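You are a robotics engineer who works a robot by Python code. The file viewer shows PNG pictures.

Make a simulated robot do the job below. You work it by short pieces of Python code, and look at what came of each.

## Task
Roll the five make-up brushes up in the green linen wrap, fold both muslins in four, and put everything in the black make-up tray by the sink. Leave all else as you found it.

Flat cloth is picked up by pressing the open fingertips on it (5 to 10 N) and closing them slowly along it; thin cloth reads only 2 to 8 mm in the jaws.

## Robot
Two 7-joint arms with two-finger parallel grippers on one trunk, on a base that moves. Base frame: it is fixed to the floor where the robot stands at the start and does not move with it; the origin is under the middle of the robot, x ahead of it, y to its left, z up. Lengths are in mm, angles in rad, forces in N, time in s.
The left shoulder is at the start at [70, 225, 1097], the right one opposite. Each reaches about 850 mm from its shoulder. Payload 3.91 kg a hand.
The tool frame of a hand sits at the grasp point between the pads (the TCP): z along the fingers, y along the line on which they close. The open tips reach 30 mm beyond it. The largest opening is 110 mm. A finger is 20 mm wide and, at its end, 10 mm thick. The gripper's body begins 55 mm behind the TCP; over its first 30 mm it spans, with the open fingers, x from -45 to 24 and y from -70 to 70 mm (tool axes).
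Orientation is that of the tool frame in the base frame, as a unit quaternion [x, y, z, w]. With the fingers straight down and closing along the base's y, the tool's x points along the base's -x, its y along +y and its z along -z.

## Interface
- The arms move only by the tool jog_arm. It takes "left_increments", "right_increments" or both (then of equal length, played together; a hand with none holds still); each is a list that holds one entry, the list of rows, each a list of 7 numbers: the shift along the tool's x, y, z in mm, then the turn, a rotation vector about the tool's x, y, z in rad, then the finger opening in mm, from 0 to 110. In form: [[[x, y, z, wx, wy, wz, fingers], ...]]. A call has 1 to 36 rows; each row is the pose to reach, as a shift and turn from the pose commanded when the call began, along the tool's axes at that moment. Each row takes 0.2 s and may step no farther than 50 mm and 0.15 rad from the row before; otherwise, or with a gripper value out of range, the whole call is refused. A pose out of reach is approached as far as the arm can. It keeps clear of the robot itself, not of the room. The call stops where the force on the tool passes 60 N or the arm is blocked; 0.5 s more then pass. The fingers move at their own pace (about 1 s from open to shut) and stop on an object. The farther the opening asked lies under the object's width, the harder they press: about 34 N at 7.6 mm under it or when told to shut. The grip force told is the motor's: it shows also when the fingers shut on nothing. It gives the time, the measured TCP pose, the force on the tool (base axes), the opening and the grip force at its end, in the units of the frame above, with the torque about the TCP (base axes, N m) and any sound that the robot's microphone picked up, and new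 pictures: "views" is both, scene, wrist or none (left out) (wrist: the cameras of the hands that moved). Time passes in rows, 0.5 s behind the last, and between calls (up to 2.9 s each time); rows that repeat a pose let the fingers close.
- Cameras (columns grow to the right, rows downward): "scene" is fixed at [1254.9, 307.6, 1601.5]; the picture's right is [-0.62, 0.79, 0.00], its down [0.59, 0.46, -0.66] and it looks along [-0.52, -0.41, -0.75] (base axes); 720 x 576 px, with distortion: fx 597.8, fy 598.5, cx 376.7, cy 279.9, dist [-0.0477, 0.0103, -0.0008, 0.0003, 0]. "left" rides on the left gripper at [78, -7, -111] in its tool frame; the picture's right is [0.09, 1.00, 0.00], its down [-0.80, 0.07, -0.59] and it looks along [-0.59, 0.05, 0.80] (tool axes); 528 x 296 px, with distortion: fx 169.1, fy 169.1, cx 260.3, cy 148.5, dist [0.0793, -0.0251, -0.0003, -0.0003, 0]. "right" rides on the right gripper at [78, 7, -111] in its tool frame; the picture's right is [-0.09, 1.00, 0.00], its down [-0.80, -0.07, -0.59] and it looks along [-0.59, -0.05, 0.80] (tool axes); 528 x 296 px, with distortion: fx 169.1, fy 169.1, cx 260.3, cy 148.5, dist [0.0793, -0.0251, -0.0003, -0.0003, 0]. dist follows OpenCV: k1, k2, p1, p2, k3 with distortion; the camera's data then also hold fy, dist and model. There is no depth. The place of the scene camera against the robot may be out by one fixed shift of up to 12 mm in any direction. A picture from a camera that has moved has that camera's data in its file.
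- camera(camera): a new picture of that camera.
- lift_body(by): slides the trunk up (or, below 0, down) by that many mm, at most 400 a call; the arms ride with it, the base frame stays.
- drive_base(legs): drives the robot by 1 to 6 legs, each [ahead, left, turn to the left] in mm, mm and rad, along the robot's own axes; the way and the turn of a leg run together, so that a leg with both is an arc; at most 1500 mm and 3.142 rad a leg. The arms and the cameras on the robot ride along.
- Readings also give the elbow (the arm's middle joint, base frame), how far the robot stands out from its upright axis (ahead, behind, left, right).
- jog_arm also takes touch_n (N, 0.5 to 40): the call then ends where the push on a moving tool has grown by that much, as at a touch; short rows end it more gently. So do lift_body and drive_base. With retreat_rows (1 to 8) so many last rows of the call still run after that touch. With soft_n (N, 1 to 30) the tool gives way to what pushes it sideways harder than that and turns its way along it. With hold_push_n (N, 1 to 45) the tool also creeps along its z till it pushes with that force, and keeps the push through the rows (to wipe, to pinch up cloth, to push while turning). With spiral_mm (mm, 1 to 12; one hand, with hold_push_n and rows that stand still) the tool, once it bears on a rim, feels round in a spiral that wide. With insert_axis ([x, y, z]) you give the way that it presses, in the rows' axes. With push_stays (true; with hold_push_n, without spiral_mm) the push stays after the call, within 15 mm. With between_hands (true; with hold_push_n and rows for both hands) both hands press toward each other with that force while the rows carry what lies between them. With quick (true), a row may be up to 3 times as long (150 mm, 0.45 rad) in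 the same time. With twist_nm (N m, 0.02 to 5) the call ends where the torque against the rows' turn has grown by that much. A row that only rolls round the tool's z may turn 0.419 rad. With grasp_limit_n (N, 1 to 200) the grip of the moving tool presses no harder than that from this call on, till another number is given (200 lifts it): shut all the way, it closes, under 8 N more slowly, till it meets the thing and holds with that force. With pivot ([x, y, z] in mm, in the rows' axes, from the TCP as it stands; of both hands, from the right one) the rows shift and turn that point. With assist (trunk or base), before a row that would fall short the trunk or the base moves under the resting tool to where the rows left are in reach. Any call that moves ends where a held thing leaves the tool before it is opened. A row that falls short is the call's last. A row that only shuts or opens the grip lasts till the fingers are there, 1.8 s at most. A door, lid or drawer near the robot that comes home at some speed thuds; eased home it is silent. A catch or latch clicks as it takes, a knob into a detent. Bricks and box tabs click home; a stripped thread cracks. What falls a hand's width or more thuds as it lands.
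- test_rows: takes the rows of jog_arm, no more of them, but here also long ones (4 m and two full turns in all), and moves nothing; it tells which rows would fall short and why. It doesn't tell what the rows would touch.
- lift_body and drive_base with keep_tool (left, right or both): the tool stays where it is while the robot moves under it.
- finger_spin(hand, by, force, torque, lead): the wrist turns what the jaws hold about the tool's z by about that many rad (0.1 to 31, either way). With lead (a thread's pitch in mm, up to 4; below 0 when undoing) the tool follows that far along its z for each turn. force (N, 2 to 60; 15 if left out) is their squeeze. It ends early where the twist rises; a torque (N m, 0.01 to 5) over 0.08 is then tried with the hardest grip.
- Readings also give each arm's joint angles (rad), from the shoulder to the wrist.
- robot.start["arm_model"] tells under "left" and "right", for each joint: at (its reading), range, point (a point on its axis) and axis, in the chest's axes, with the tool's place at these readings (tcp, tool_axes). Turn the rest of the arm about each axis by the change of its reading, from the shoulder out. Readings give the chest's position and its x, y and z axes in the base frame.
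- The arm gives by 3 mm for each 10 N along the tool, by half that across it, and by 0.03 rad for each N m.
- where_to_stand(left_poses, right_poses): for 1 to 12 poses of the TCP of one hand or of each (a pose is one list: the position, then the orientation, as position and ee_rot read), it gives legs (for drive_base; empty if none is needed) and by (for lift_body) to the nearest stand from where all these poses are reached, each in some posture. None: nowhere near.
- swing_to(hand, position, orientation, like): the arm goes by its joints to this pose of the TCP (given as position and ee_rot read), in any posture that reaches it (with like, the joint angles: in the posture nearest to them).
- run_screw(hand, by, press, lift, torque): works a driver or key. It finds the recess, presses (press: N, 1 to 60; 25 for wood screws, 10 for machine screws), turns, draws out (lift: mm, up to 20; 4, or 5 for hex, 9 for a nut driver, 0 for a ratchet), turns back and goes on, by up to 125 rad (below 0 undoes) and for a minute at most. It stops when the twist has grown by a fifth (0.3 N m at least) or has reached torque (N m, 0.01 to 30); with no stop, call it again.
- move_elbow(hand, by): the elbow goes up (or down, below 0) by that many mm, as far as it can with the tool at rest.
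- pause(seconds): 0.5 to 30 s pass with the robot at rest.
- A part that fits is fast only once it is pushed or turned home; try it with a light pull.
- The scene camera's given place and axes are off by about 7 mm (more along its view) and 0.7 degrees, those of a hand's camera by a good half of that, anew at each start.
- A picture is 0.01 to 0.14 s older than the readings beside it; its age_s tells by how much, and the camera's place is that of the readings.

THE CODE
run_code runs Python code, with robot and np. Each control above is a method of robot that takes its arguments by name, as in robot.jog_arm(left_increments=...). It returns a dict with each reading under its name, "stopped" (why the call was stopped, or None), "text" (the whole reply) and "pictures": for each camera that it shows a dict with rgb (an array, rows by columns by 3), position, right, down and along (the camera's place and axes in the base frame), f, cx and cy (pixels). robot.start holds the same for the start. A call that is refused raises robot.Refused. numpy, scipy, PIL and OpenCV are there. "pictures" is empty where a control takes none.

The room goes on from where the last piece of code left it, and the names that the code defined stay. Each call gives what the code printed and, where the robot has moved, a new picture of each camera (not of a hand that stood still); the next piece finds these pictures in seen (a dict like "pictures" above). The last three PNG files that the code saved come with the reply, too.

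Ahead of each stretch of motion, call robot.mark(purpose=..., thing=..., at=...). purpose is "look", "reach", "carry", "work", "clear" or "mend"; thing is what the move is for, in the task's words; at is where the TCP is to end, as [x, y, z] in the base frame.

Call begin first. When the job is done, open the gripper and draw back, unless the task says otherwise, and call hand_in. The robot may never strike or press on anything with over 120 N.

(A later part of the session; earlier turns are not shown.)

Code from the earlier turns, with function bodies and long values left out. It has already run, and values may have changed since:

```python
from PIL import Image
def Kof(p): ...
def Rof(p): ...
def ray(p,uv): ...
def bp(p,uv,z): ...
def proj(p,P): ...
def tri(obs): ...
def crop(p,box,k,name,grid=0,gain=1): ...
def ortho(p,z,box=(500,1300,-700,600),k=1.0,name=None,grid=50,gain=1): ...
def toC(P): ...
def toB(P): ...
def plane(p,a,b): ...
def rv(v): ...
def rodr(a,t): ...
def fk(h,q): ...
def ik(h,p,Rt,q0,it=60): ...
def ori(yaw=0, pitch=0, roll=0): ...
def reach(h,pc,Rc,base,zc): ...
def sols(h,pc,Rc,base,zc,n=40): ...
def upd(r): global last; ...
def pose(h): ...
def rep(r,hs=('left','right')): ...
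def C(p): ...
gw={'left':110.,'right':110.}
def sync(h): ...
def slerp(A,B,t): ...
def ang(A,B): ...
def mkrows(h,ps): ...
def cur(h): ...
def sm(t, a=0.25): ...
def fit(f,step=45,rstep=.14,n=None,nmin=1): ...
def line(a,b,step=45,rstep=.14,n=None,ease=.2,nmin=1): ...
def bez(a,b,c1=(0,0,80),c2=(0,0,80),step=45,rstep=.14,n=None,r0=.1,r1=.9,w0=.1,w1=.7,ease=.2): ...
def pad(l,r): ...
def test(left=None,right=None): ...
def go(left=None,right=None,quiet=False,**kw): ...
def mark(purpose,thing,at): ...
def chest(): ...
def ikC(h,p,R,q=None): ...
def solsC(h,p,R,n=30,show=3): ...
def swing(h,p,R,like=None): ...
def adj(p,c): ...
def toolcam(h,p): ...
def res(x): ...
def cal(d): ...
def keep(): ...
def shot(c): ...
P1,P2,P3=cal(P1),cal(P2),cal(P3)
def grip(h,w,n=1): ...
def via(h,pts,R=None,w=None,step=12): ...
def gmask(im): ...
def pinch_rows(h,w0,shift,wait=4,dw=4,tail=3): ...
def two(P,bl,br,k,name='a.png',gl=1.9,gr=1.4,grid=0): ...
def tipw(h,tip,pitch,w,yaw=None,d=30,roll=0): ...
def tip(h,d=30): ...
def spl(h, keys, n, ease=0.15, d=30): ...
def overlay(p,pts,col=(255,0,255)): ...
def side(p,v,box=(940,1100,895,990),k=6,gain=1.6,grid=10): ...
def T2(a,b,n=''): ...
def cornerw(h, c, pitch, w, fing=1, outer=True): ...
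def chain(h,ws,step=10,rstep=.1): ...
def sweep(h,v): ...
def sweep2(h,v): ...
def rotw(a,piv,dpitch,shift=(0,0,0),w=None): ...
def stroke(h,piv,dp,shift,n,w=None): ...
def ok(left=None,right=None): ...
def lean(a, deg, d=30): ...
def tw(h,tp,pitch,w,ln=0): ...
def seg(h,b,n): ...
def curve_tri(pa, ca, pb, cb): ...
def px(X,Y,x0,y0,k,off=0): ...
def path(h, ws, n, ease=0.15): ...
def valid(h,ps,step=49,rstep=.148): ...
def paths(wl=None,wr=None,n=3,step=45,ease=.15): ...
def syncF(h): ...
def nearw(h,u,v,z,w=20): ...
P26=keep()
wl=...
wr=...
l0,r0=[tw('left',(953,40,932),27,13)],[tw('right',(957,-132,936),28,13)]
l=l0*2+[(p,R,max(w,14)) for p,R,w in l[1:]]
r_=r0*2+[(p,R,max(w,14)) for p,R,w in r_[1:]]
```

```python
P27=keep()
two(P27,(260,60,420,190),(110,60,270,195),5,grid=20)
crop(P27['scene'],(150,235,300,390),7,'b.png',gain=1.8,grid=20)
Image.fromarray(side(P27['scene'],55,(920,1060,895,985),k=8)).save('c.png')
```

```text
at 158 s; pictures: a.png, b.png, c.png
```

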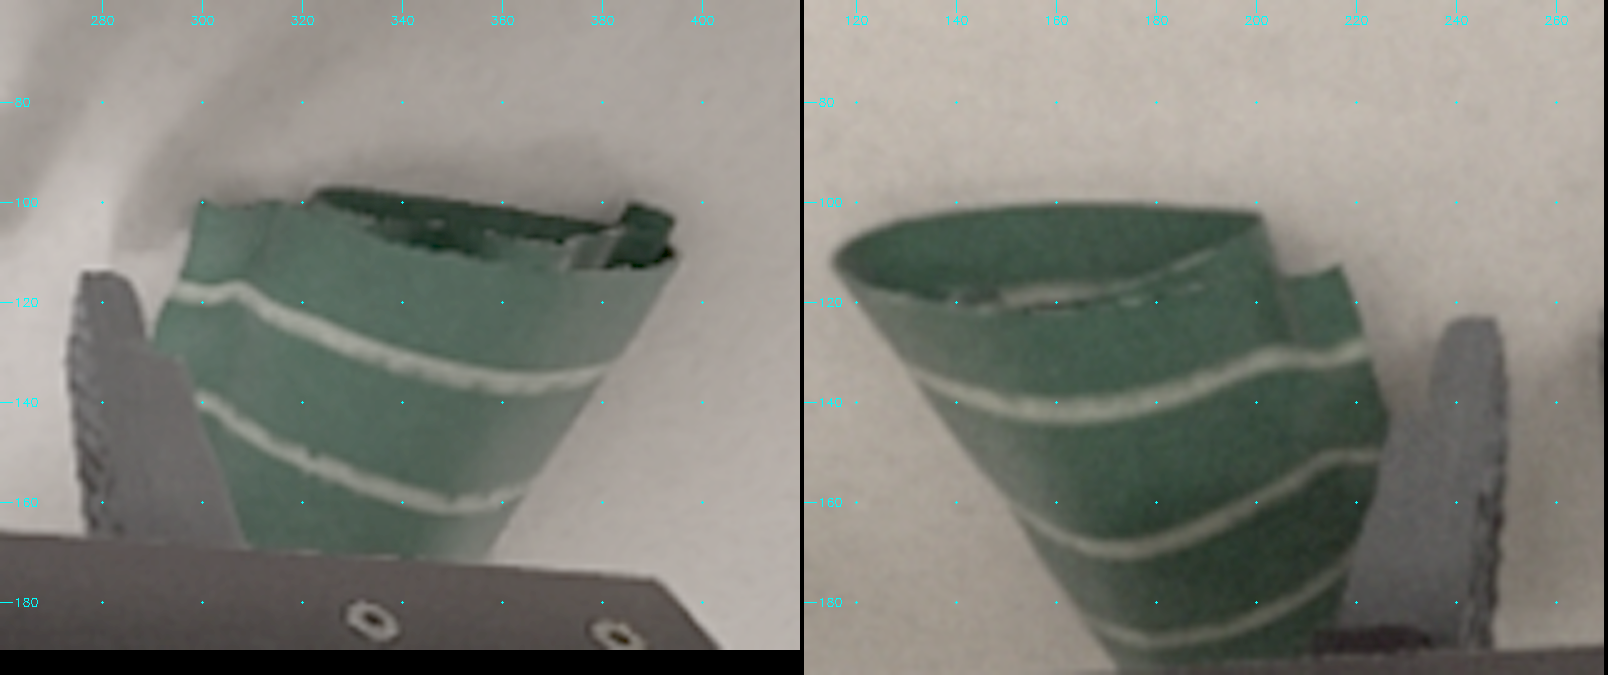

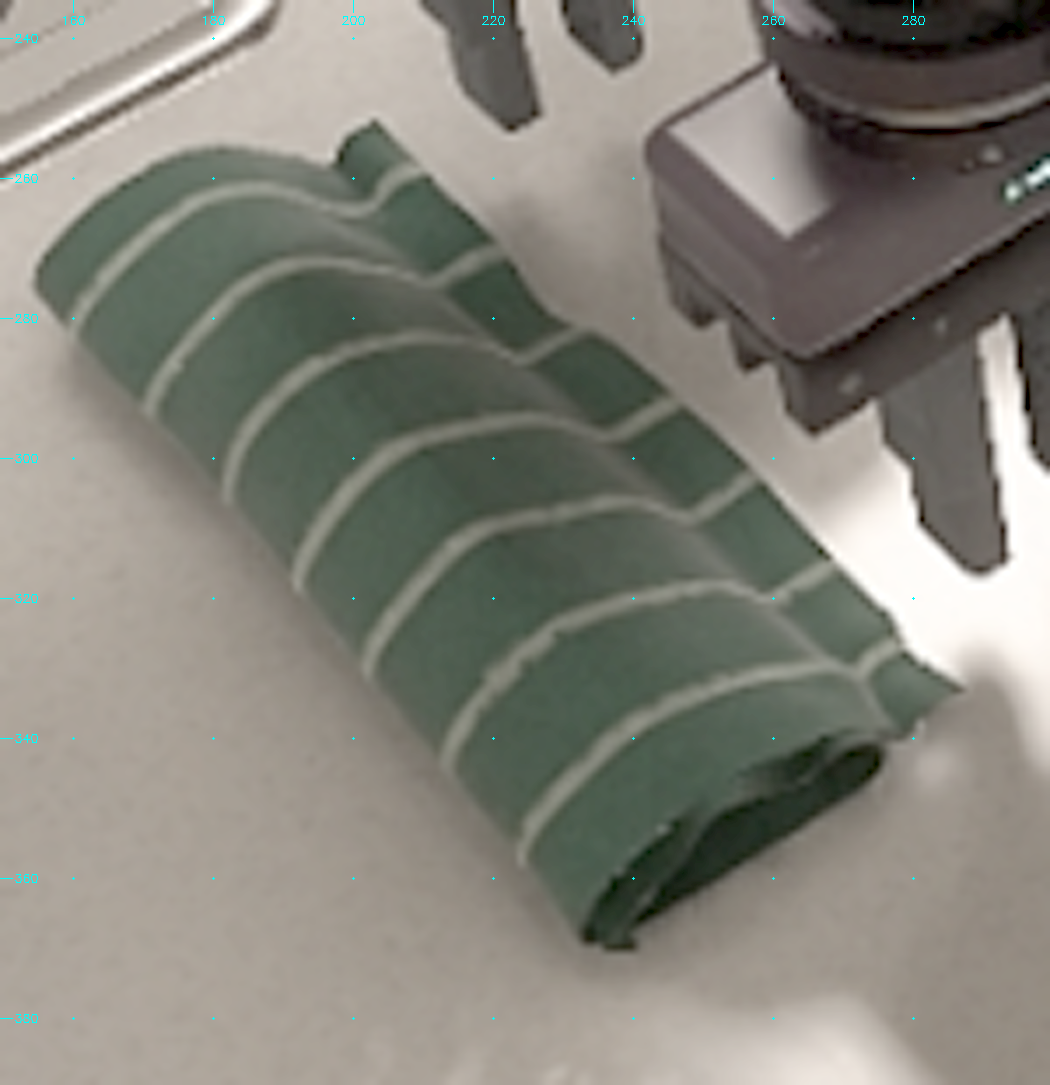

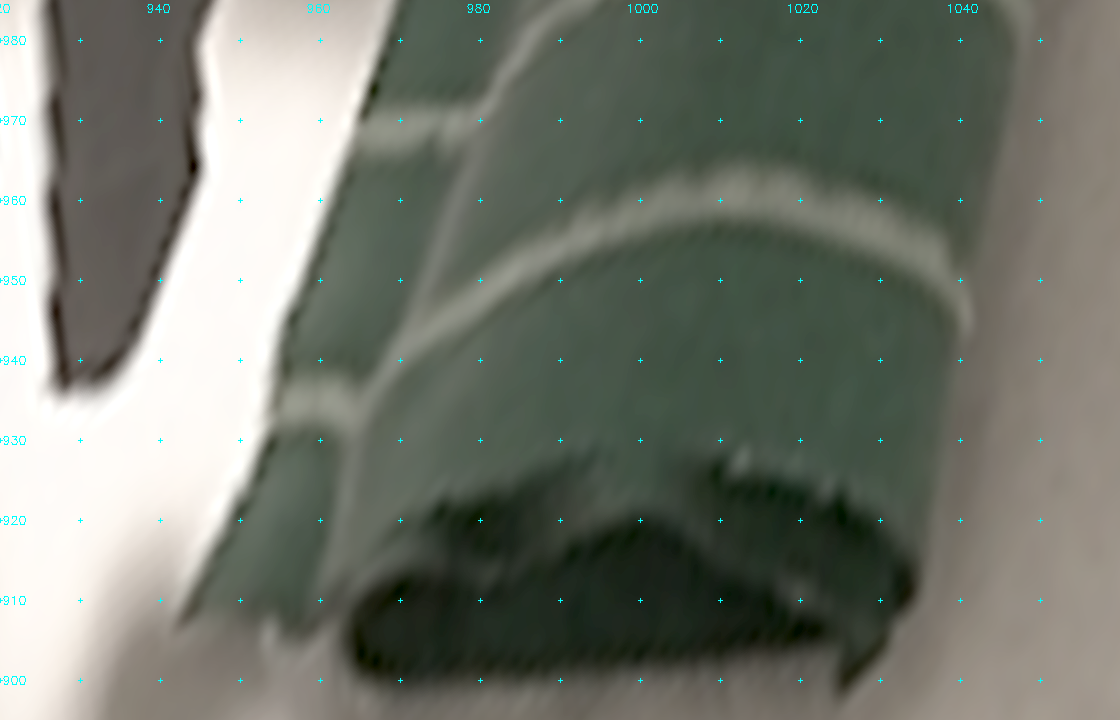

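```python
sync('left');sync('right')
print(bp(P27['scene'],[px(*p,150,235,7) for p in[(35,275),(300,585),(590,935)]],925).round(),bp(P27['scene'],[px(*p,150,235,7) for p in[(378,122),(680,398),(962,688)]],910).round())
wl=[tw('left',(925,25,968),0,45),tw('left',(985,-40,972),0,86),tw('left',(995,-48,945),0,86),tw('left',(995,-48,914.5),0,86)]
wr=[tw('right',(912,-160,965),0,18),tw('right',(940,-240,1020),0,18)]
l,r_=paths(wl,wr,step=24)
r_=path('right',wr,len(l)-4)
if ok(l,r_):
    mark('reach','green linen wrap',l[-1][0]); r=go(l,r_)
    r=go([tw('left',(995,-48,914.5),0,w) for w in (70,0)],grasp_limit_n=12)
```

```text
[[1028. -160.  925.]
 [1031.  -47.  925.]
 [1036.   64.  925.]] [[ 943. -163.  910.]
 [ 940.  -47.  910.]
 [ 943.   56.  910.]]
t 162.0 stopped None
  left [995.5 -46.6 944.9] z [-0.    0.01 -1.  ] x [-0.01  1.    0.01] F [-0.6  0.2 -0.1] w 86.5 gf 0.1 q [ 1.88  0.36 -2.08  1.89 -1.12  0.15  1.49]
  right [ 940.2 -239.4 1050.3] z [-0. -0. -1.] x [-0. -1.  0.] F [ 0.4 -0.8  0.7] w 16.6 gf 0.1 q [ 2.28  0.61 -2.1   2.25 -1.15  0.38  1.56]
t 165.7 stopped None
  left [995.6 -46.9 944.4] z [-0. -0. -1.] x [-0.01  1.   -0.  ] F [ 0.  -0.1  1. ] w 40.4 gf 1.2 q [ 1.88  0.37 -2.08  1.89 -1.11  0.15  1.49]
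at 166 s; pictures: scene, right, left
```

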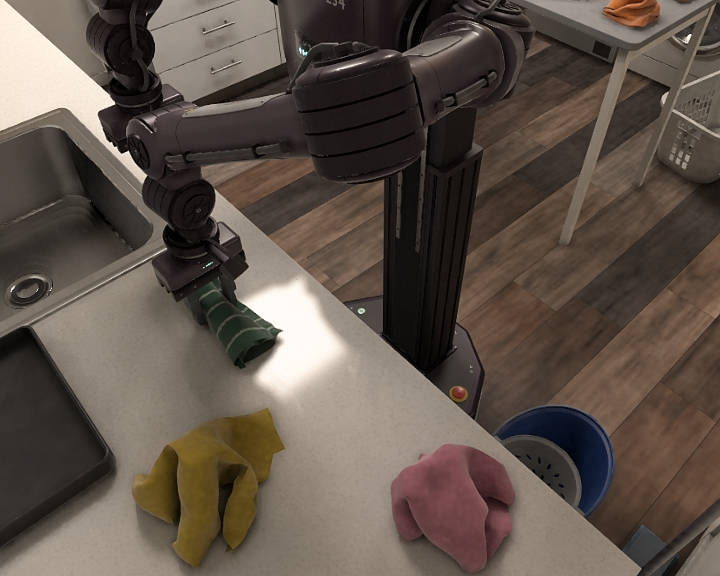

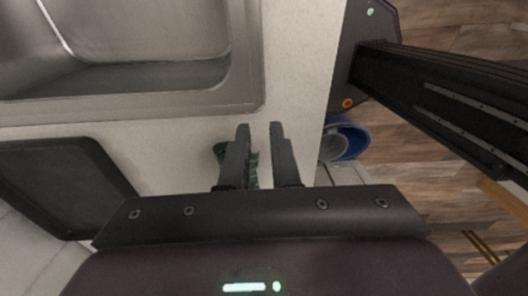

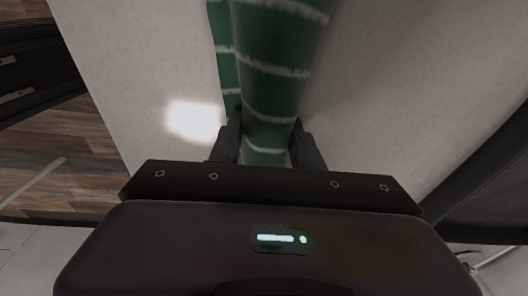

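```python
r=upd(robot.pause(seconds=1));rep(r,['left'])
P28={c:shot(c) for c in('left','scene','right')}
two(P28,(180,0,360,180),(190,120,290,200),5,grid=20)
crop(P28['scene'],(150,235,300,390),7,'b.png',gain=1.8,grid=20)
```

```text
t 168.0 stopped None
  left [995.7 -47.  945.3] z [-0.  0. -1.] x [-0.01  1.    0.  ] F [-1.2 -0.1  2.9] w 36.0 gf 9.6 q [ 1.88  0.37 -2.08  1.89 -1.12  0.15  1.49]
at 168 s; pictures: scene, left, a.png, b.png
```

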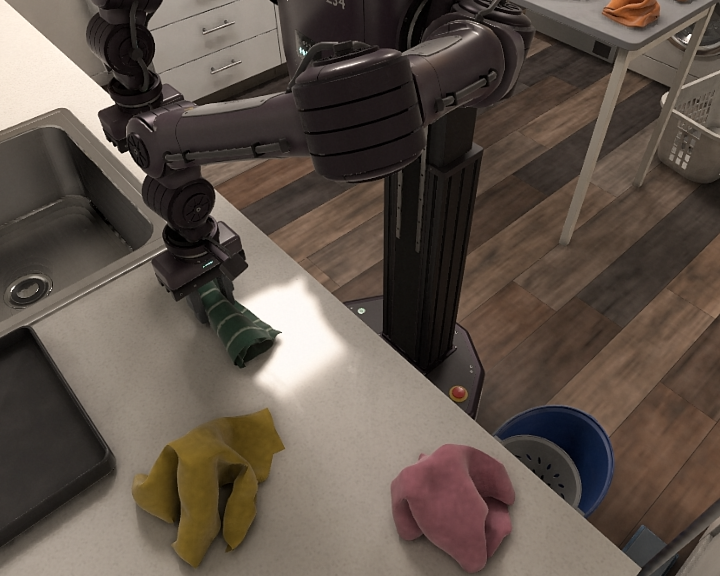

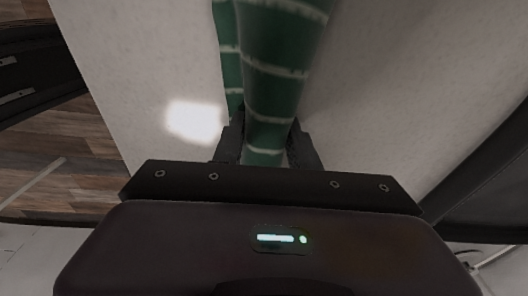

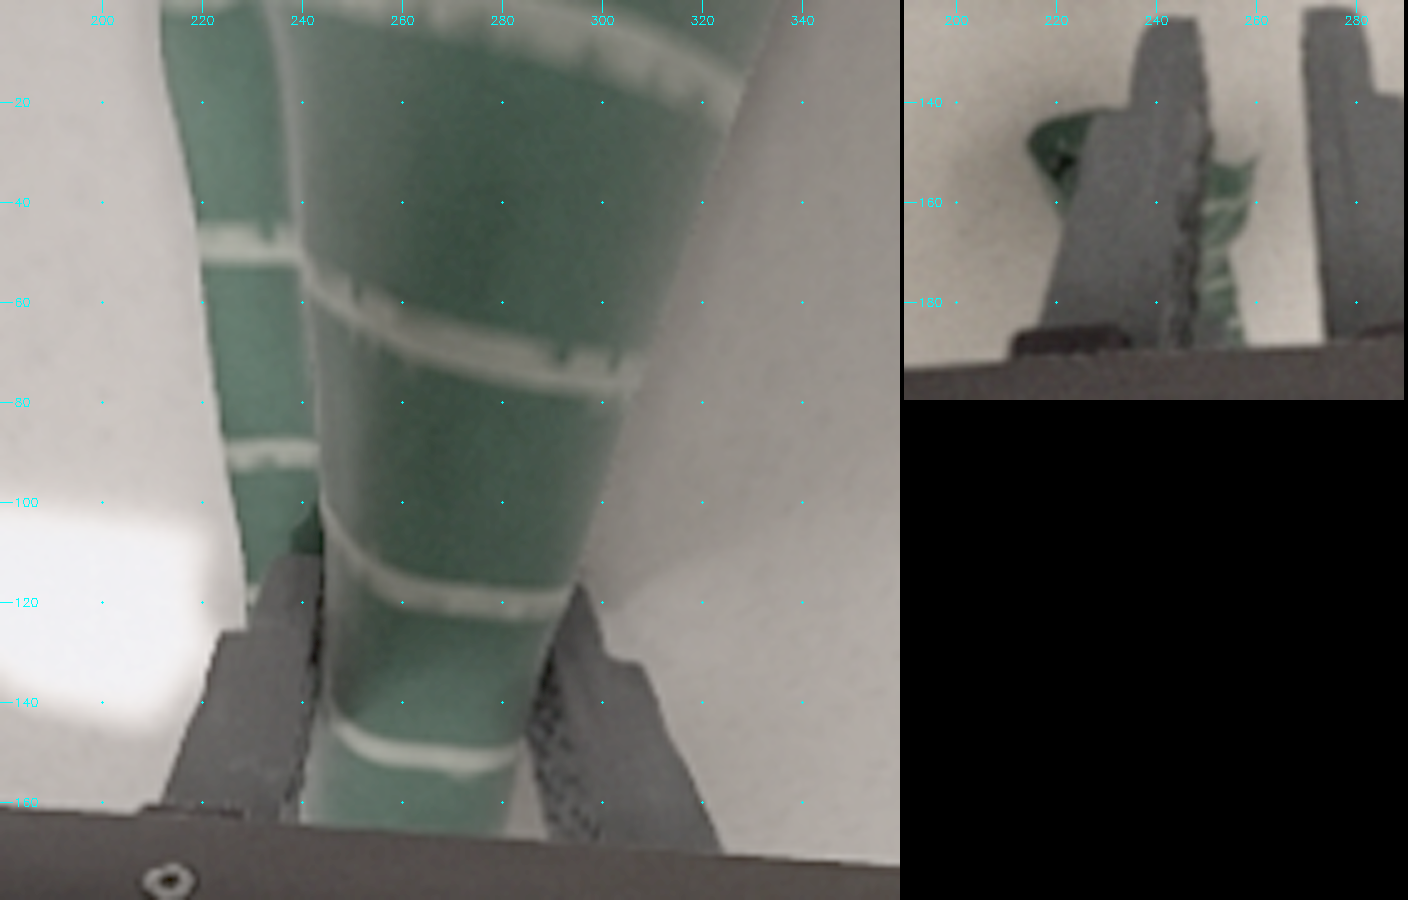

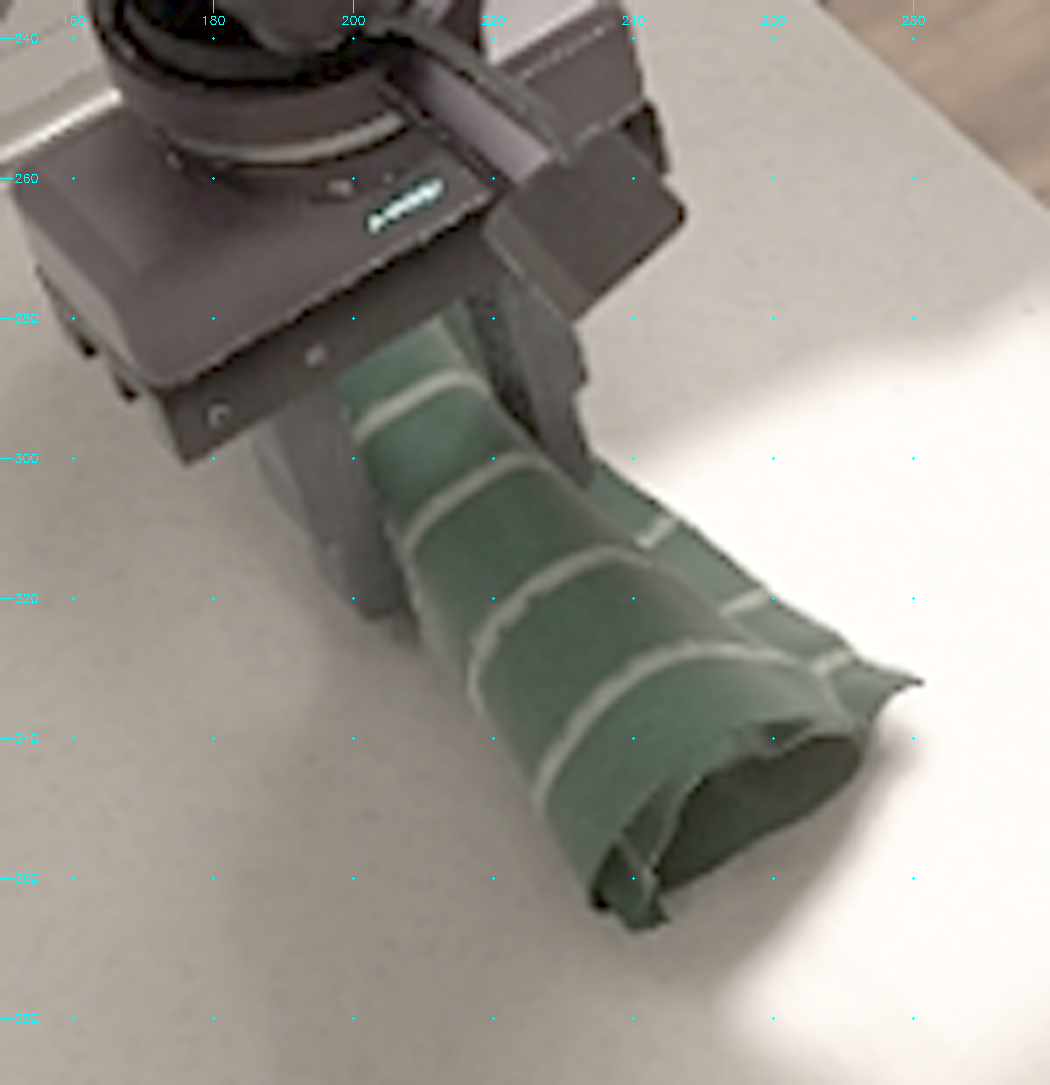

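```python
sync('left')
wl=[tw('left',(996,-44,945),0,0),tw('left',(1005,10,1000),2,0),tw('left',(1060,220,1020),10,0),tw('left',(1125,380,990),20,0),tw('left',(1132,395,950),24,0)]
l,_=paths(wl,None,step=40)
if ok(l):
    mark('carry','green linen wrap',tw('left',(1105,395,924),25,0)[0]); r=go(l)
```

```text
t 169.6 stopped stopped in row 5 (left hand): the held thing left the tool; the commanded pose is now the measured one
  left [1004.8   13.8 1029. ] z [ 0.04 -0.   -1.  ] x [ 0.  1. -0.] F [-0.3  0.9  0. ] w 17.4 gf 0.1 q [ 2.09  0.6  -2.04  2.03 -1.23  0.26  1.38]
at 170 s; pictures: scene, left
```

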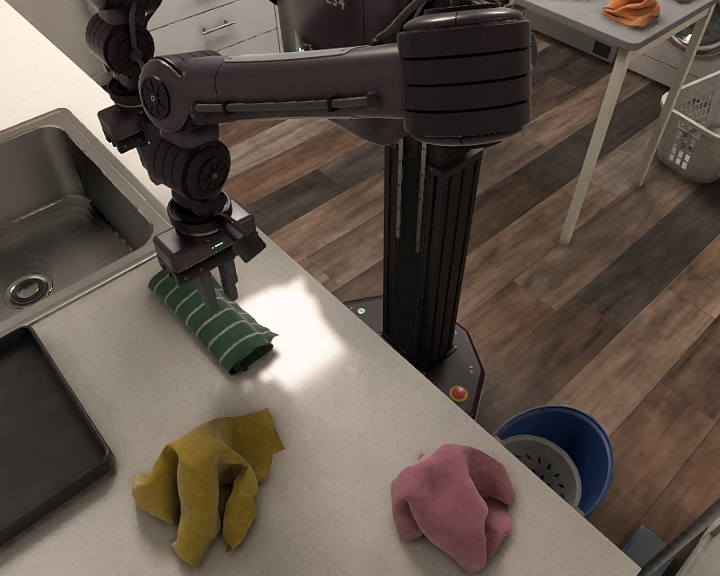

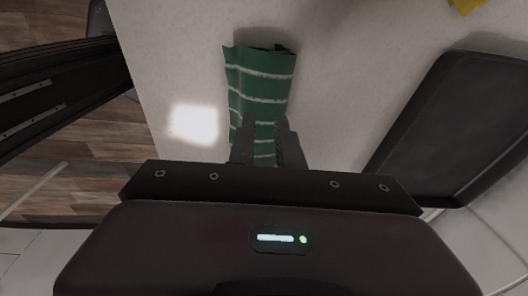

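```python
P29=keep();gw['left']=17.4
crop(P29['left'],(200,30,330,180),7,'a.png',gain=2,grid=20)
crop(P29['scene'],(135,245,295,390),7,'b.png',gain=1.8,grid=20)
a=ortho(P29['scene'],925,box=(900,1240,-200,120),k=3,grid=20,gain=1.5,name='c.png')
```

```text
at 170 s; pictures: a.png, b.png, c.png
```

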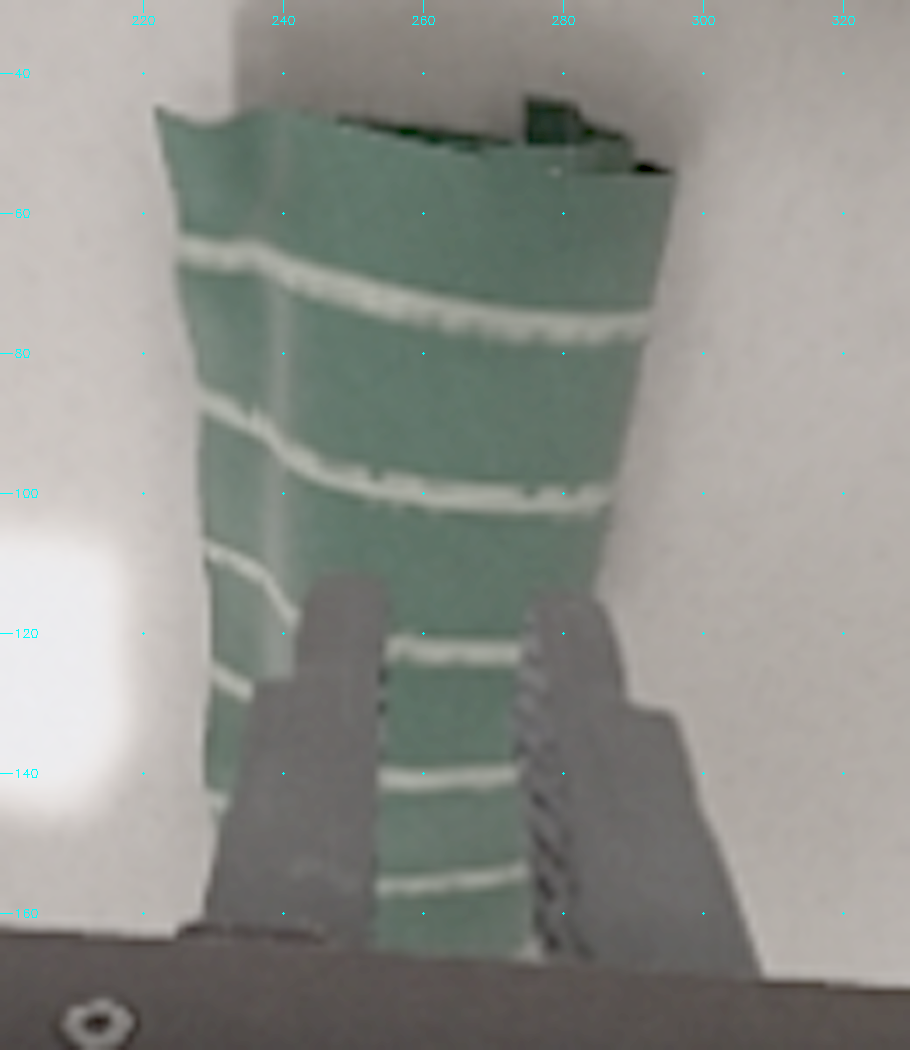

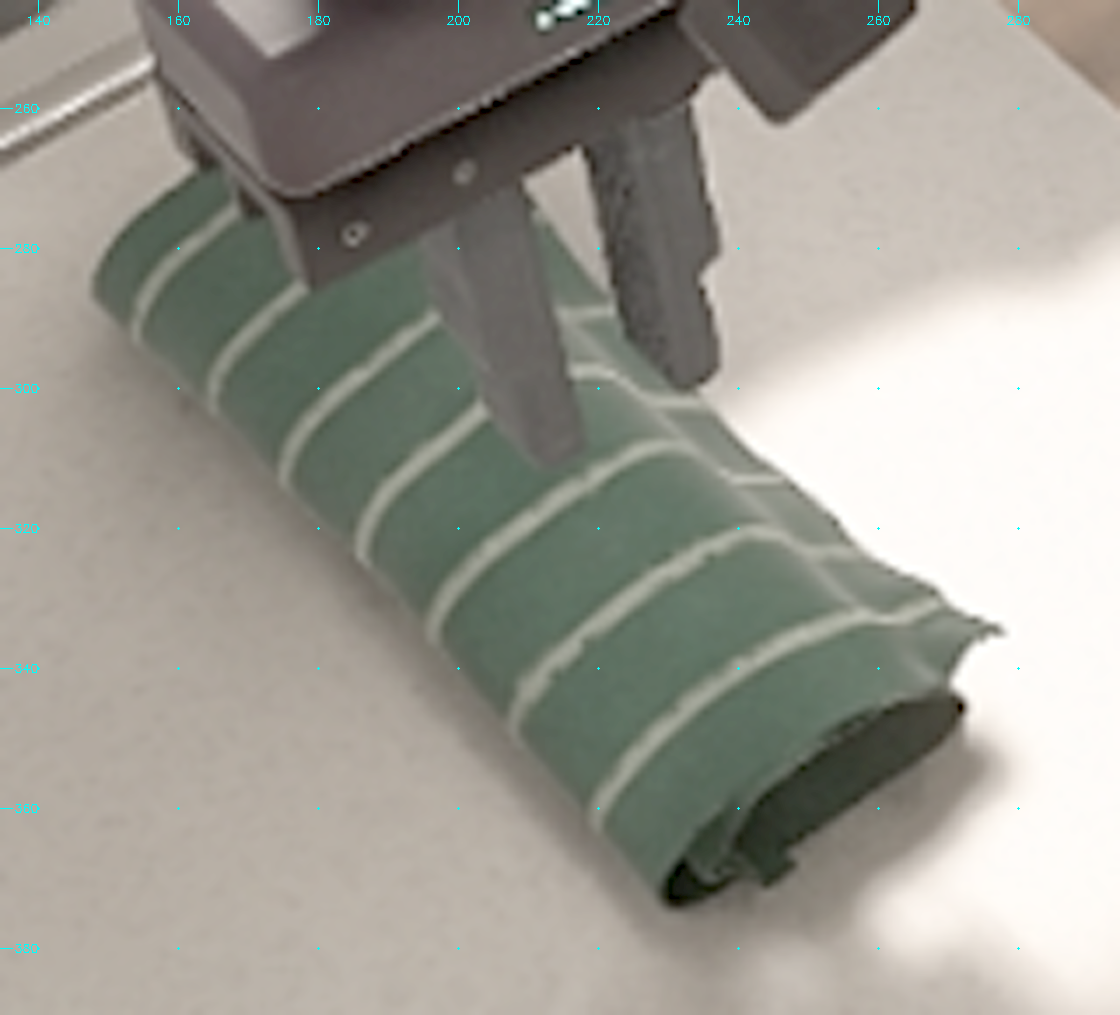

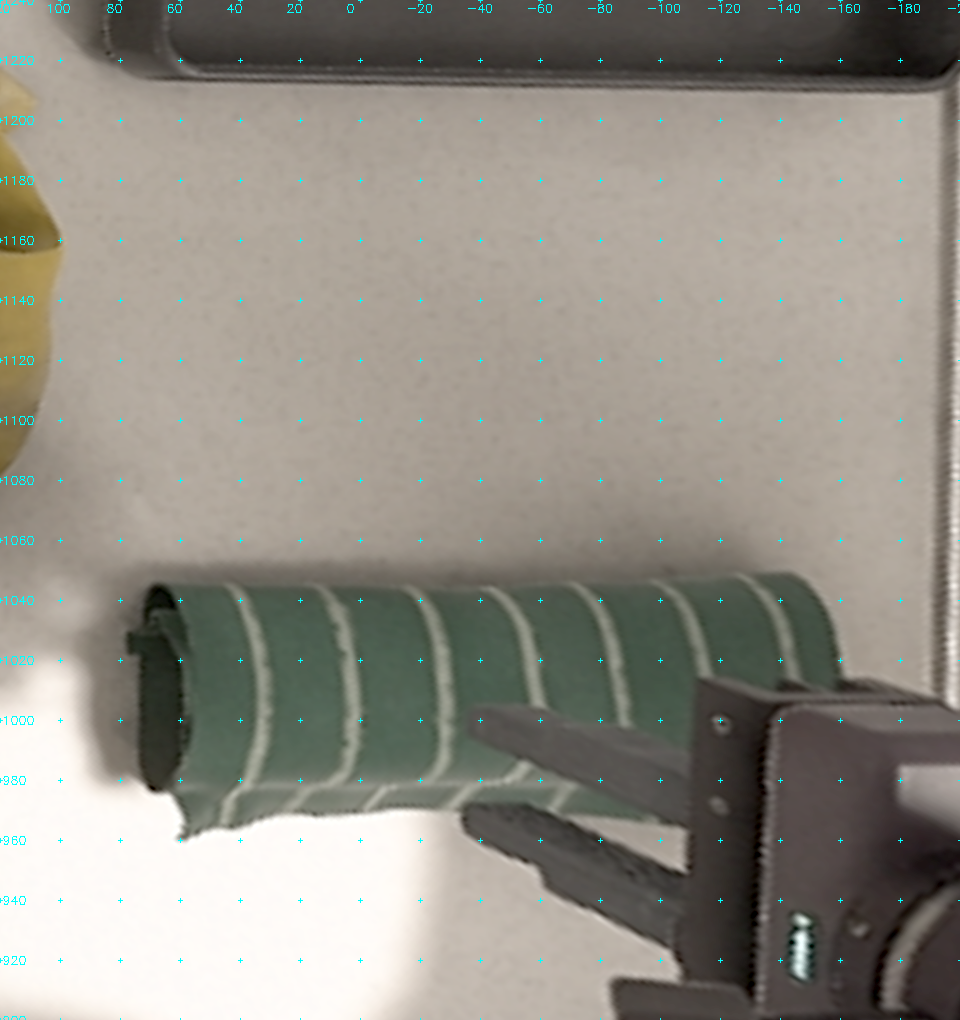

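```python
sync('left');sync('right')
def farw(h,u,v,z,w=18): return tw(h,(u-10-w/2,v,z),0,w)
wl=[farw('left',965,15,975),farw('left',952,15,935),farw('left',956,15,912.5)]
wr=[farw('right',952,-150,975),farw('right',950,-112,935),farw('right',955,-110,912.5)]
l,r_=paths(wl,wr,step=28)
a,b=l[-1],r_[-1]
l+=line(a,farw('left',1106,15,912.5),n=10,ease=.3);r_+=line(b,farw('right',1106,-110,912.5),n=10,ease=.3)
if ok(l,r_):
    mark('carry','green linen wrap',l[-1][0]); r=go(l,r_)
```

```text
t 175.1 stopped None
  left [1086.9   15.2  942.7] z [-0.  0. -1.] x [0. 1. 0.] F [-2.3  1.1 -0.3] w 17.2 gf 0.1 q [ 1.87  0.42 -2.16  1.6  -1.1   0.25  1.16]
  right [1086.7 -110.1  942.4] z [ 0.  0. -1.] x [-0. -1.  0.] F [-0.3  0.4 -0.8] w 16.6 gf 0.0 q [ 1.9   0.01 -2.22  1.41 -0.98  0.42  1.42]
at 175 s; pictures: scene, right, left
```

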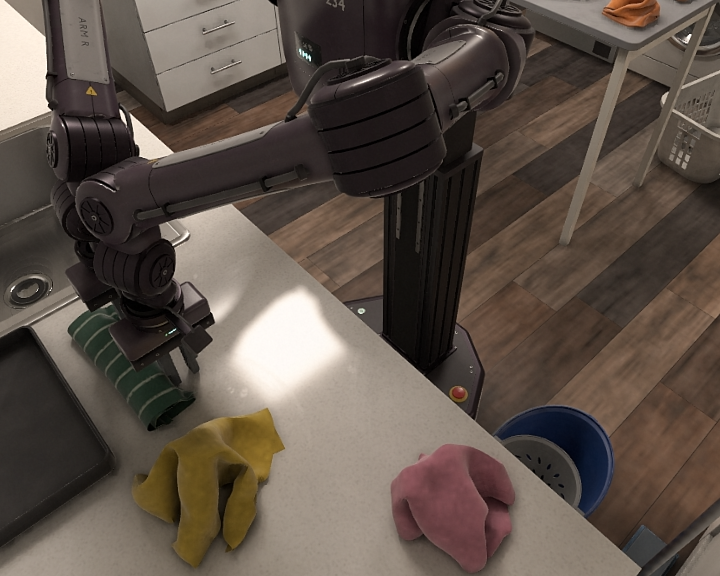

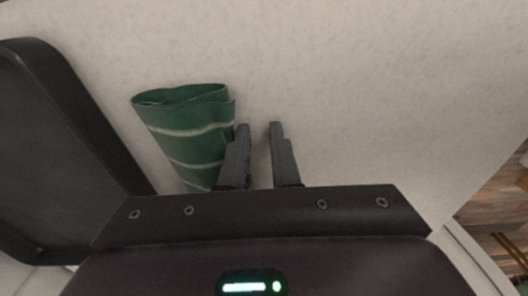

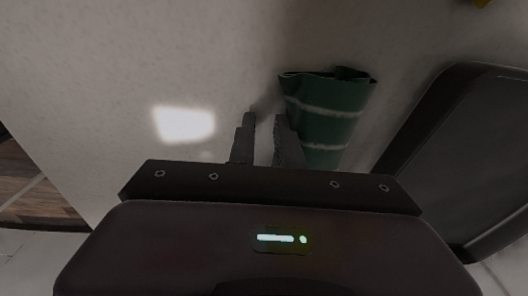

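```python
P30=keep()
ims=[shot('scene')['rgb'].astype(float) for i in range(4)]
Sm=dict(P30['scene']);Sm['rgb']=np.mean(ims,0).round().astype(np.uint8)
crop(Sm,(120,395,300,576),7,'a.png',gain=1.7,grid=10)
crop(P1['left'],(270,45,350,140),12,'b.png',gain=1.6,grid=10)
crop(P1['right'],(428,40,528,140),10,'c.png',gain=1.3,grid=10)
```

```text
at 175 s; pictures: a.png, b.png, c.png
```

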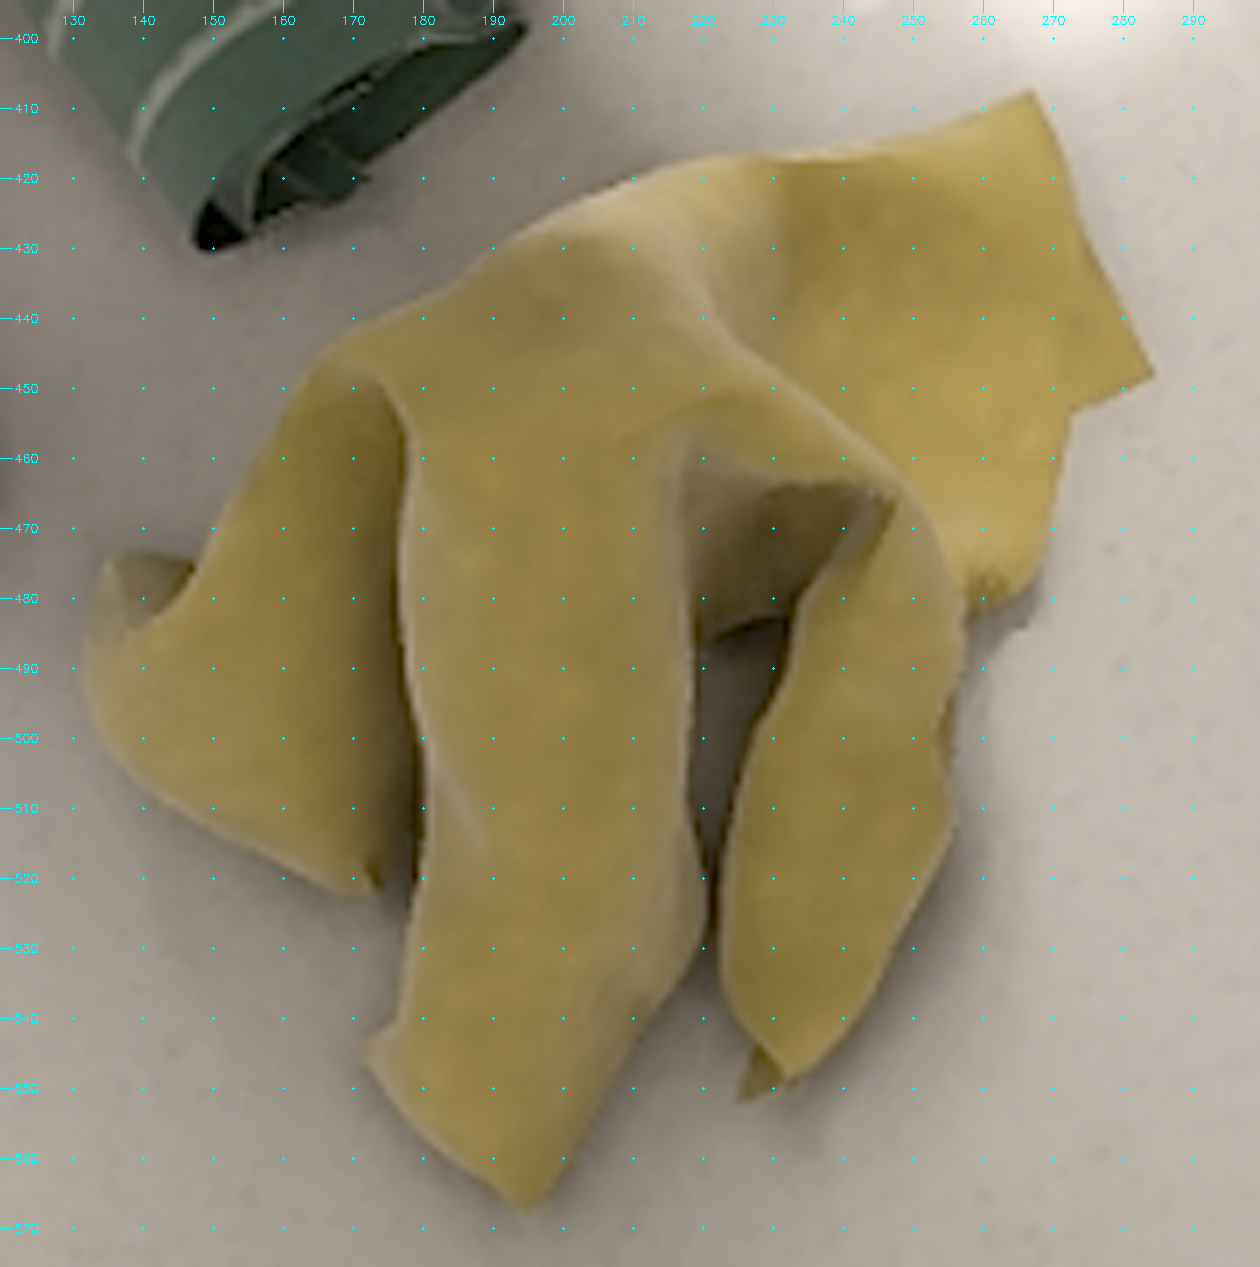

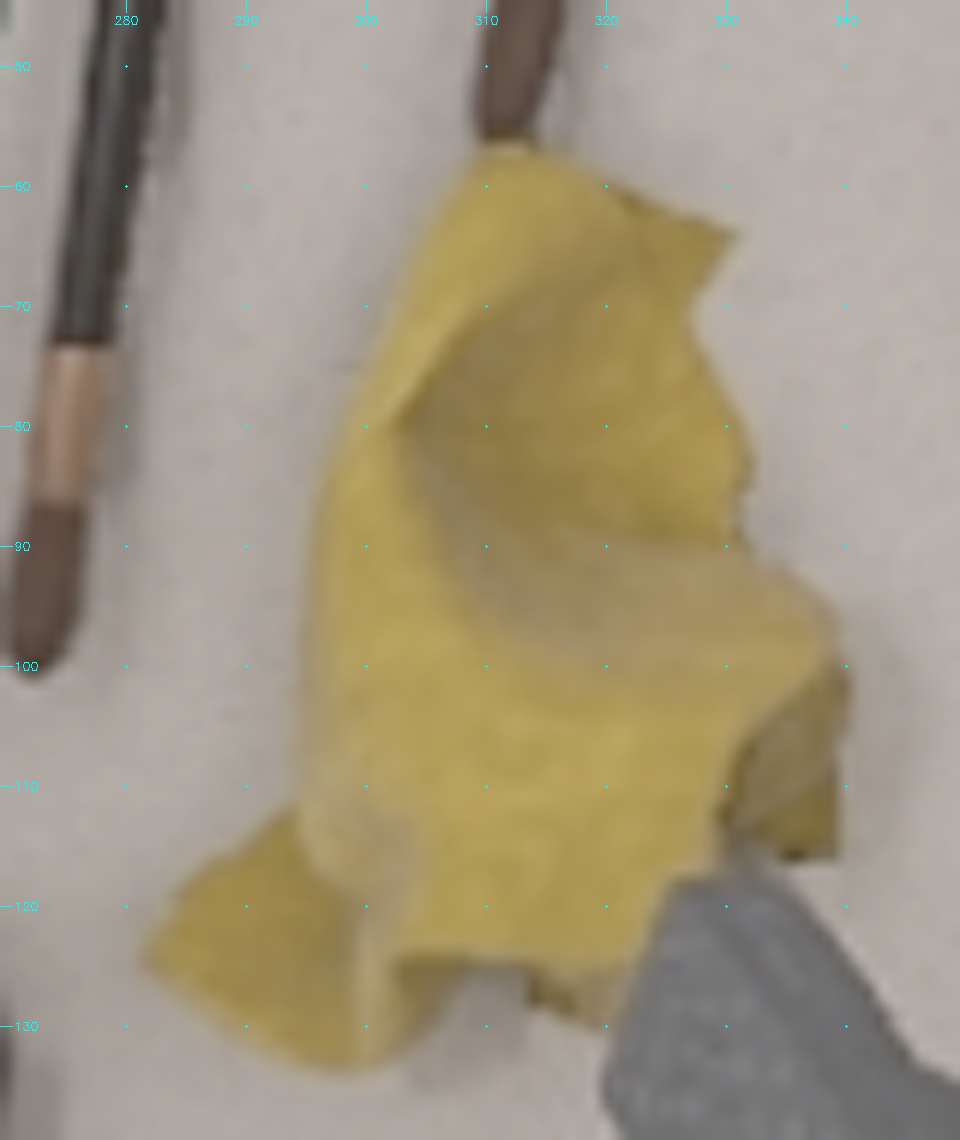

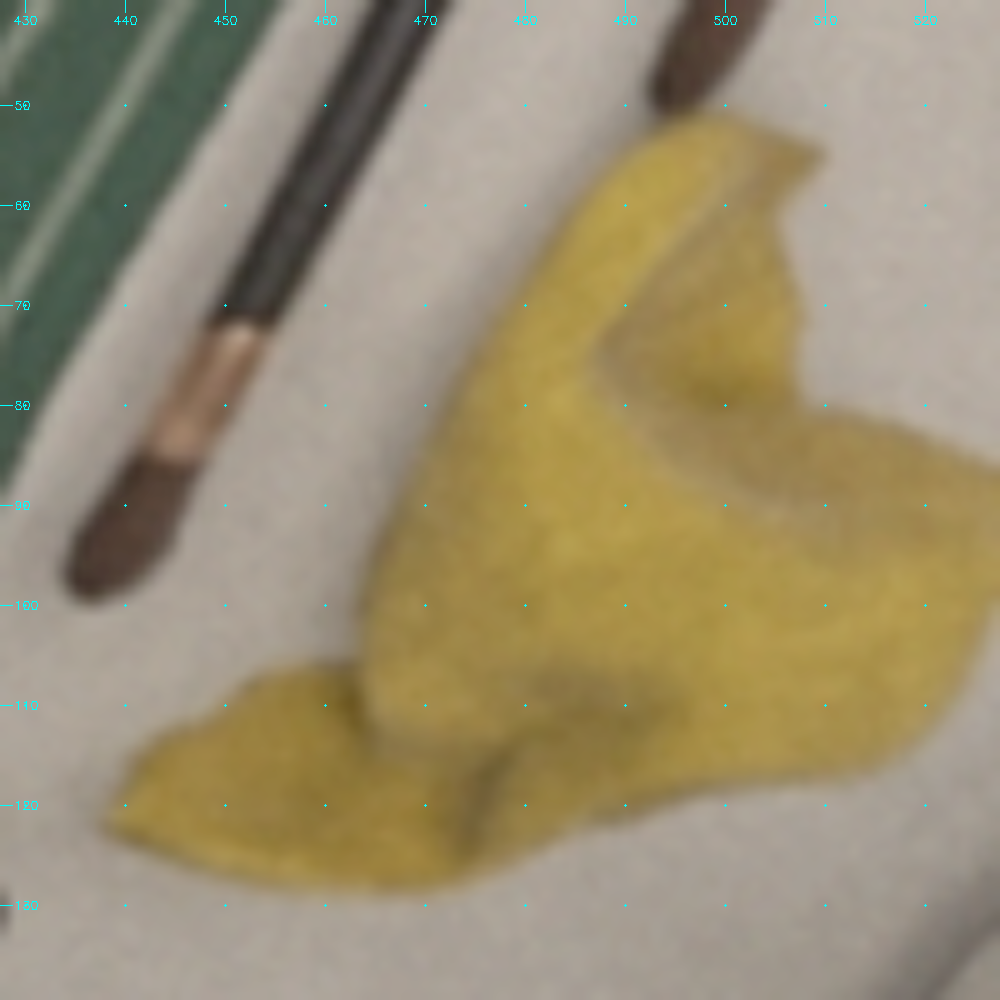

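```python
sync('left');sync('right')
def tp(tp_,yaw,w,pitch=0,roll=0):
    R=ori(yaw,pitch,roll);return (np.array(tp_,float)-30*R[:,2],R,w)
wl=[tw('left',(1065,22,925),0,18),tp((1030,90,985),-110,22),tp((1058,186,960),-147,24)]
wr=[tw('right',(1062,-112,925),0,18),tw('right',(960,-170,1040),0,40)]
l,r_=paths(wl,wr,step=30)
if ok(l,r_):
    mark('reach','yellow muslin',l[-1][0]); r=go(l,r_)
```

```text
t 177.8 stopped None
  left [1057.9  186.6  988.5] z [ 0.   -0.01 -1.  ] x [ 0.84  0.54 -0.  ] F [-0.6  0.6 -0.5] w 22.2 gf 0.1 q [ 2.09  0.9  -2.29  1.78 -1.21  0.25 -0.19]
  right [ 959.8 -169.9 1070.3] z [ 0. -0. -1.] x [-0. -1.  0.] F [2.4 0.7 1.6] w 38.7 gf 0.0 q [ 2.25  0.39 -2.    2.08 -1.13  0.46  1.65]
at 178 s; pictures: scene, right, left
```

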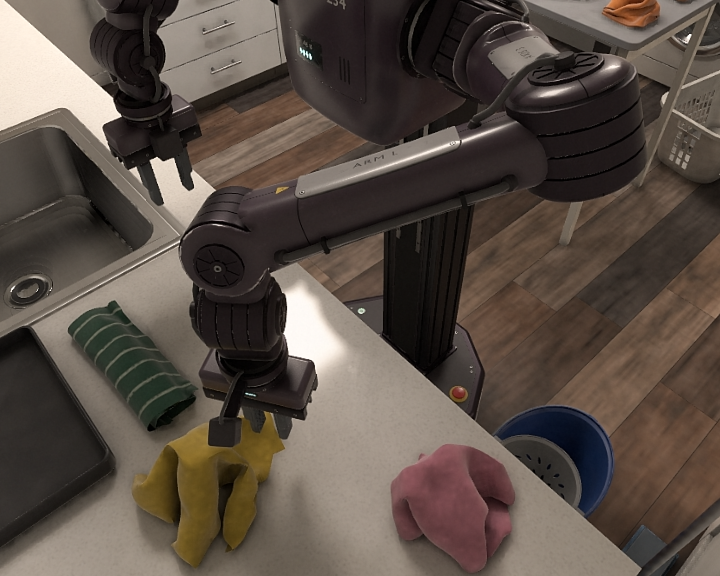

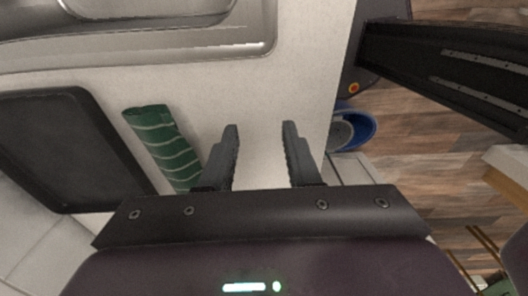

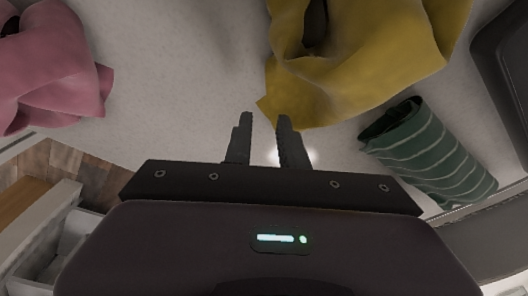

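```python
P31=keep()
crop(P31['left'],(100,0,420,190),5,'a.png',gain=1.9,grid=20)
a=ortho(P31['left'],910,box=(1020,1140,120,260),k=7,grid=10,gain=1.9,name='b.png')
```

```text
at 178 s; pictures: a.png, b.png
```

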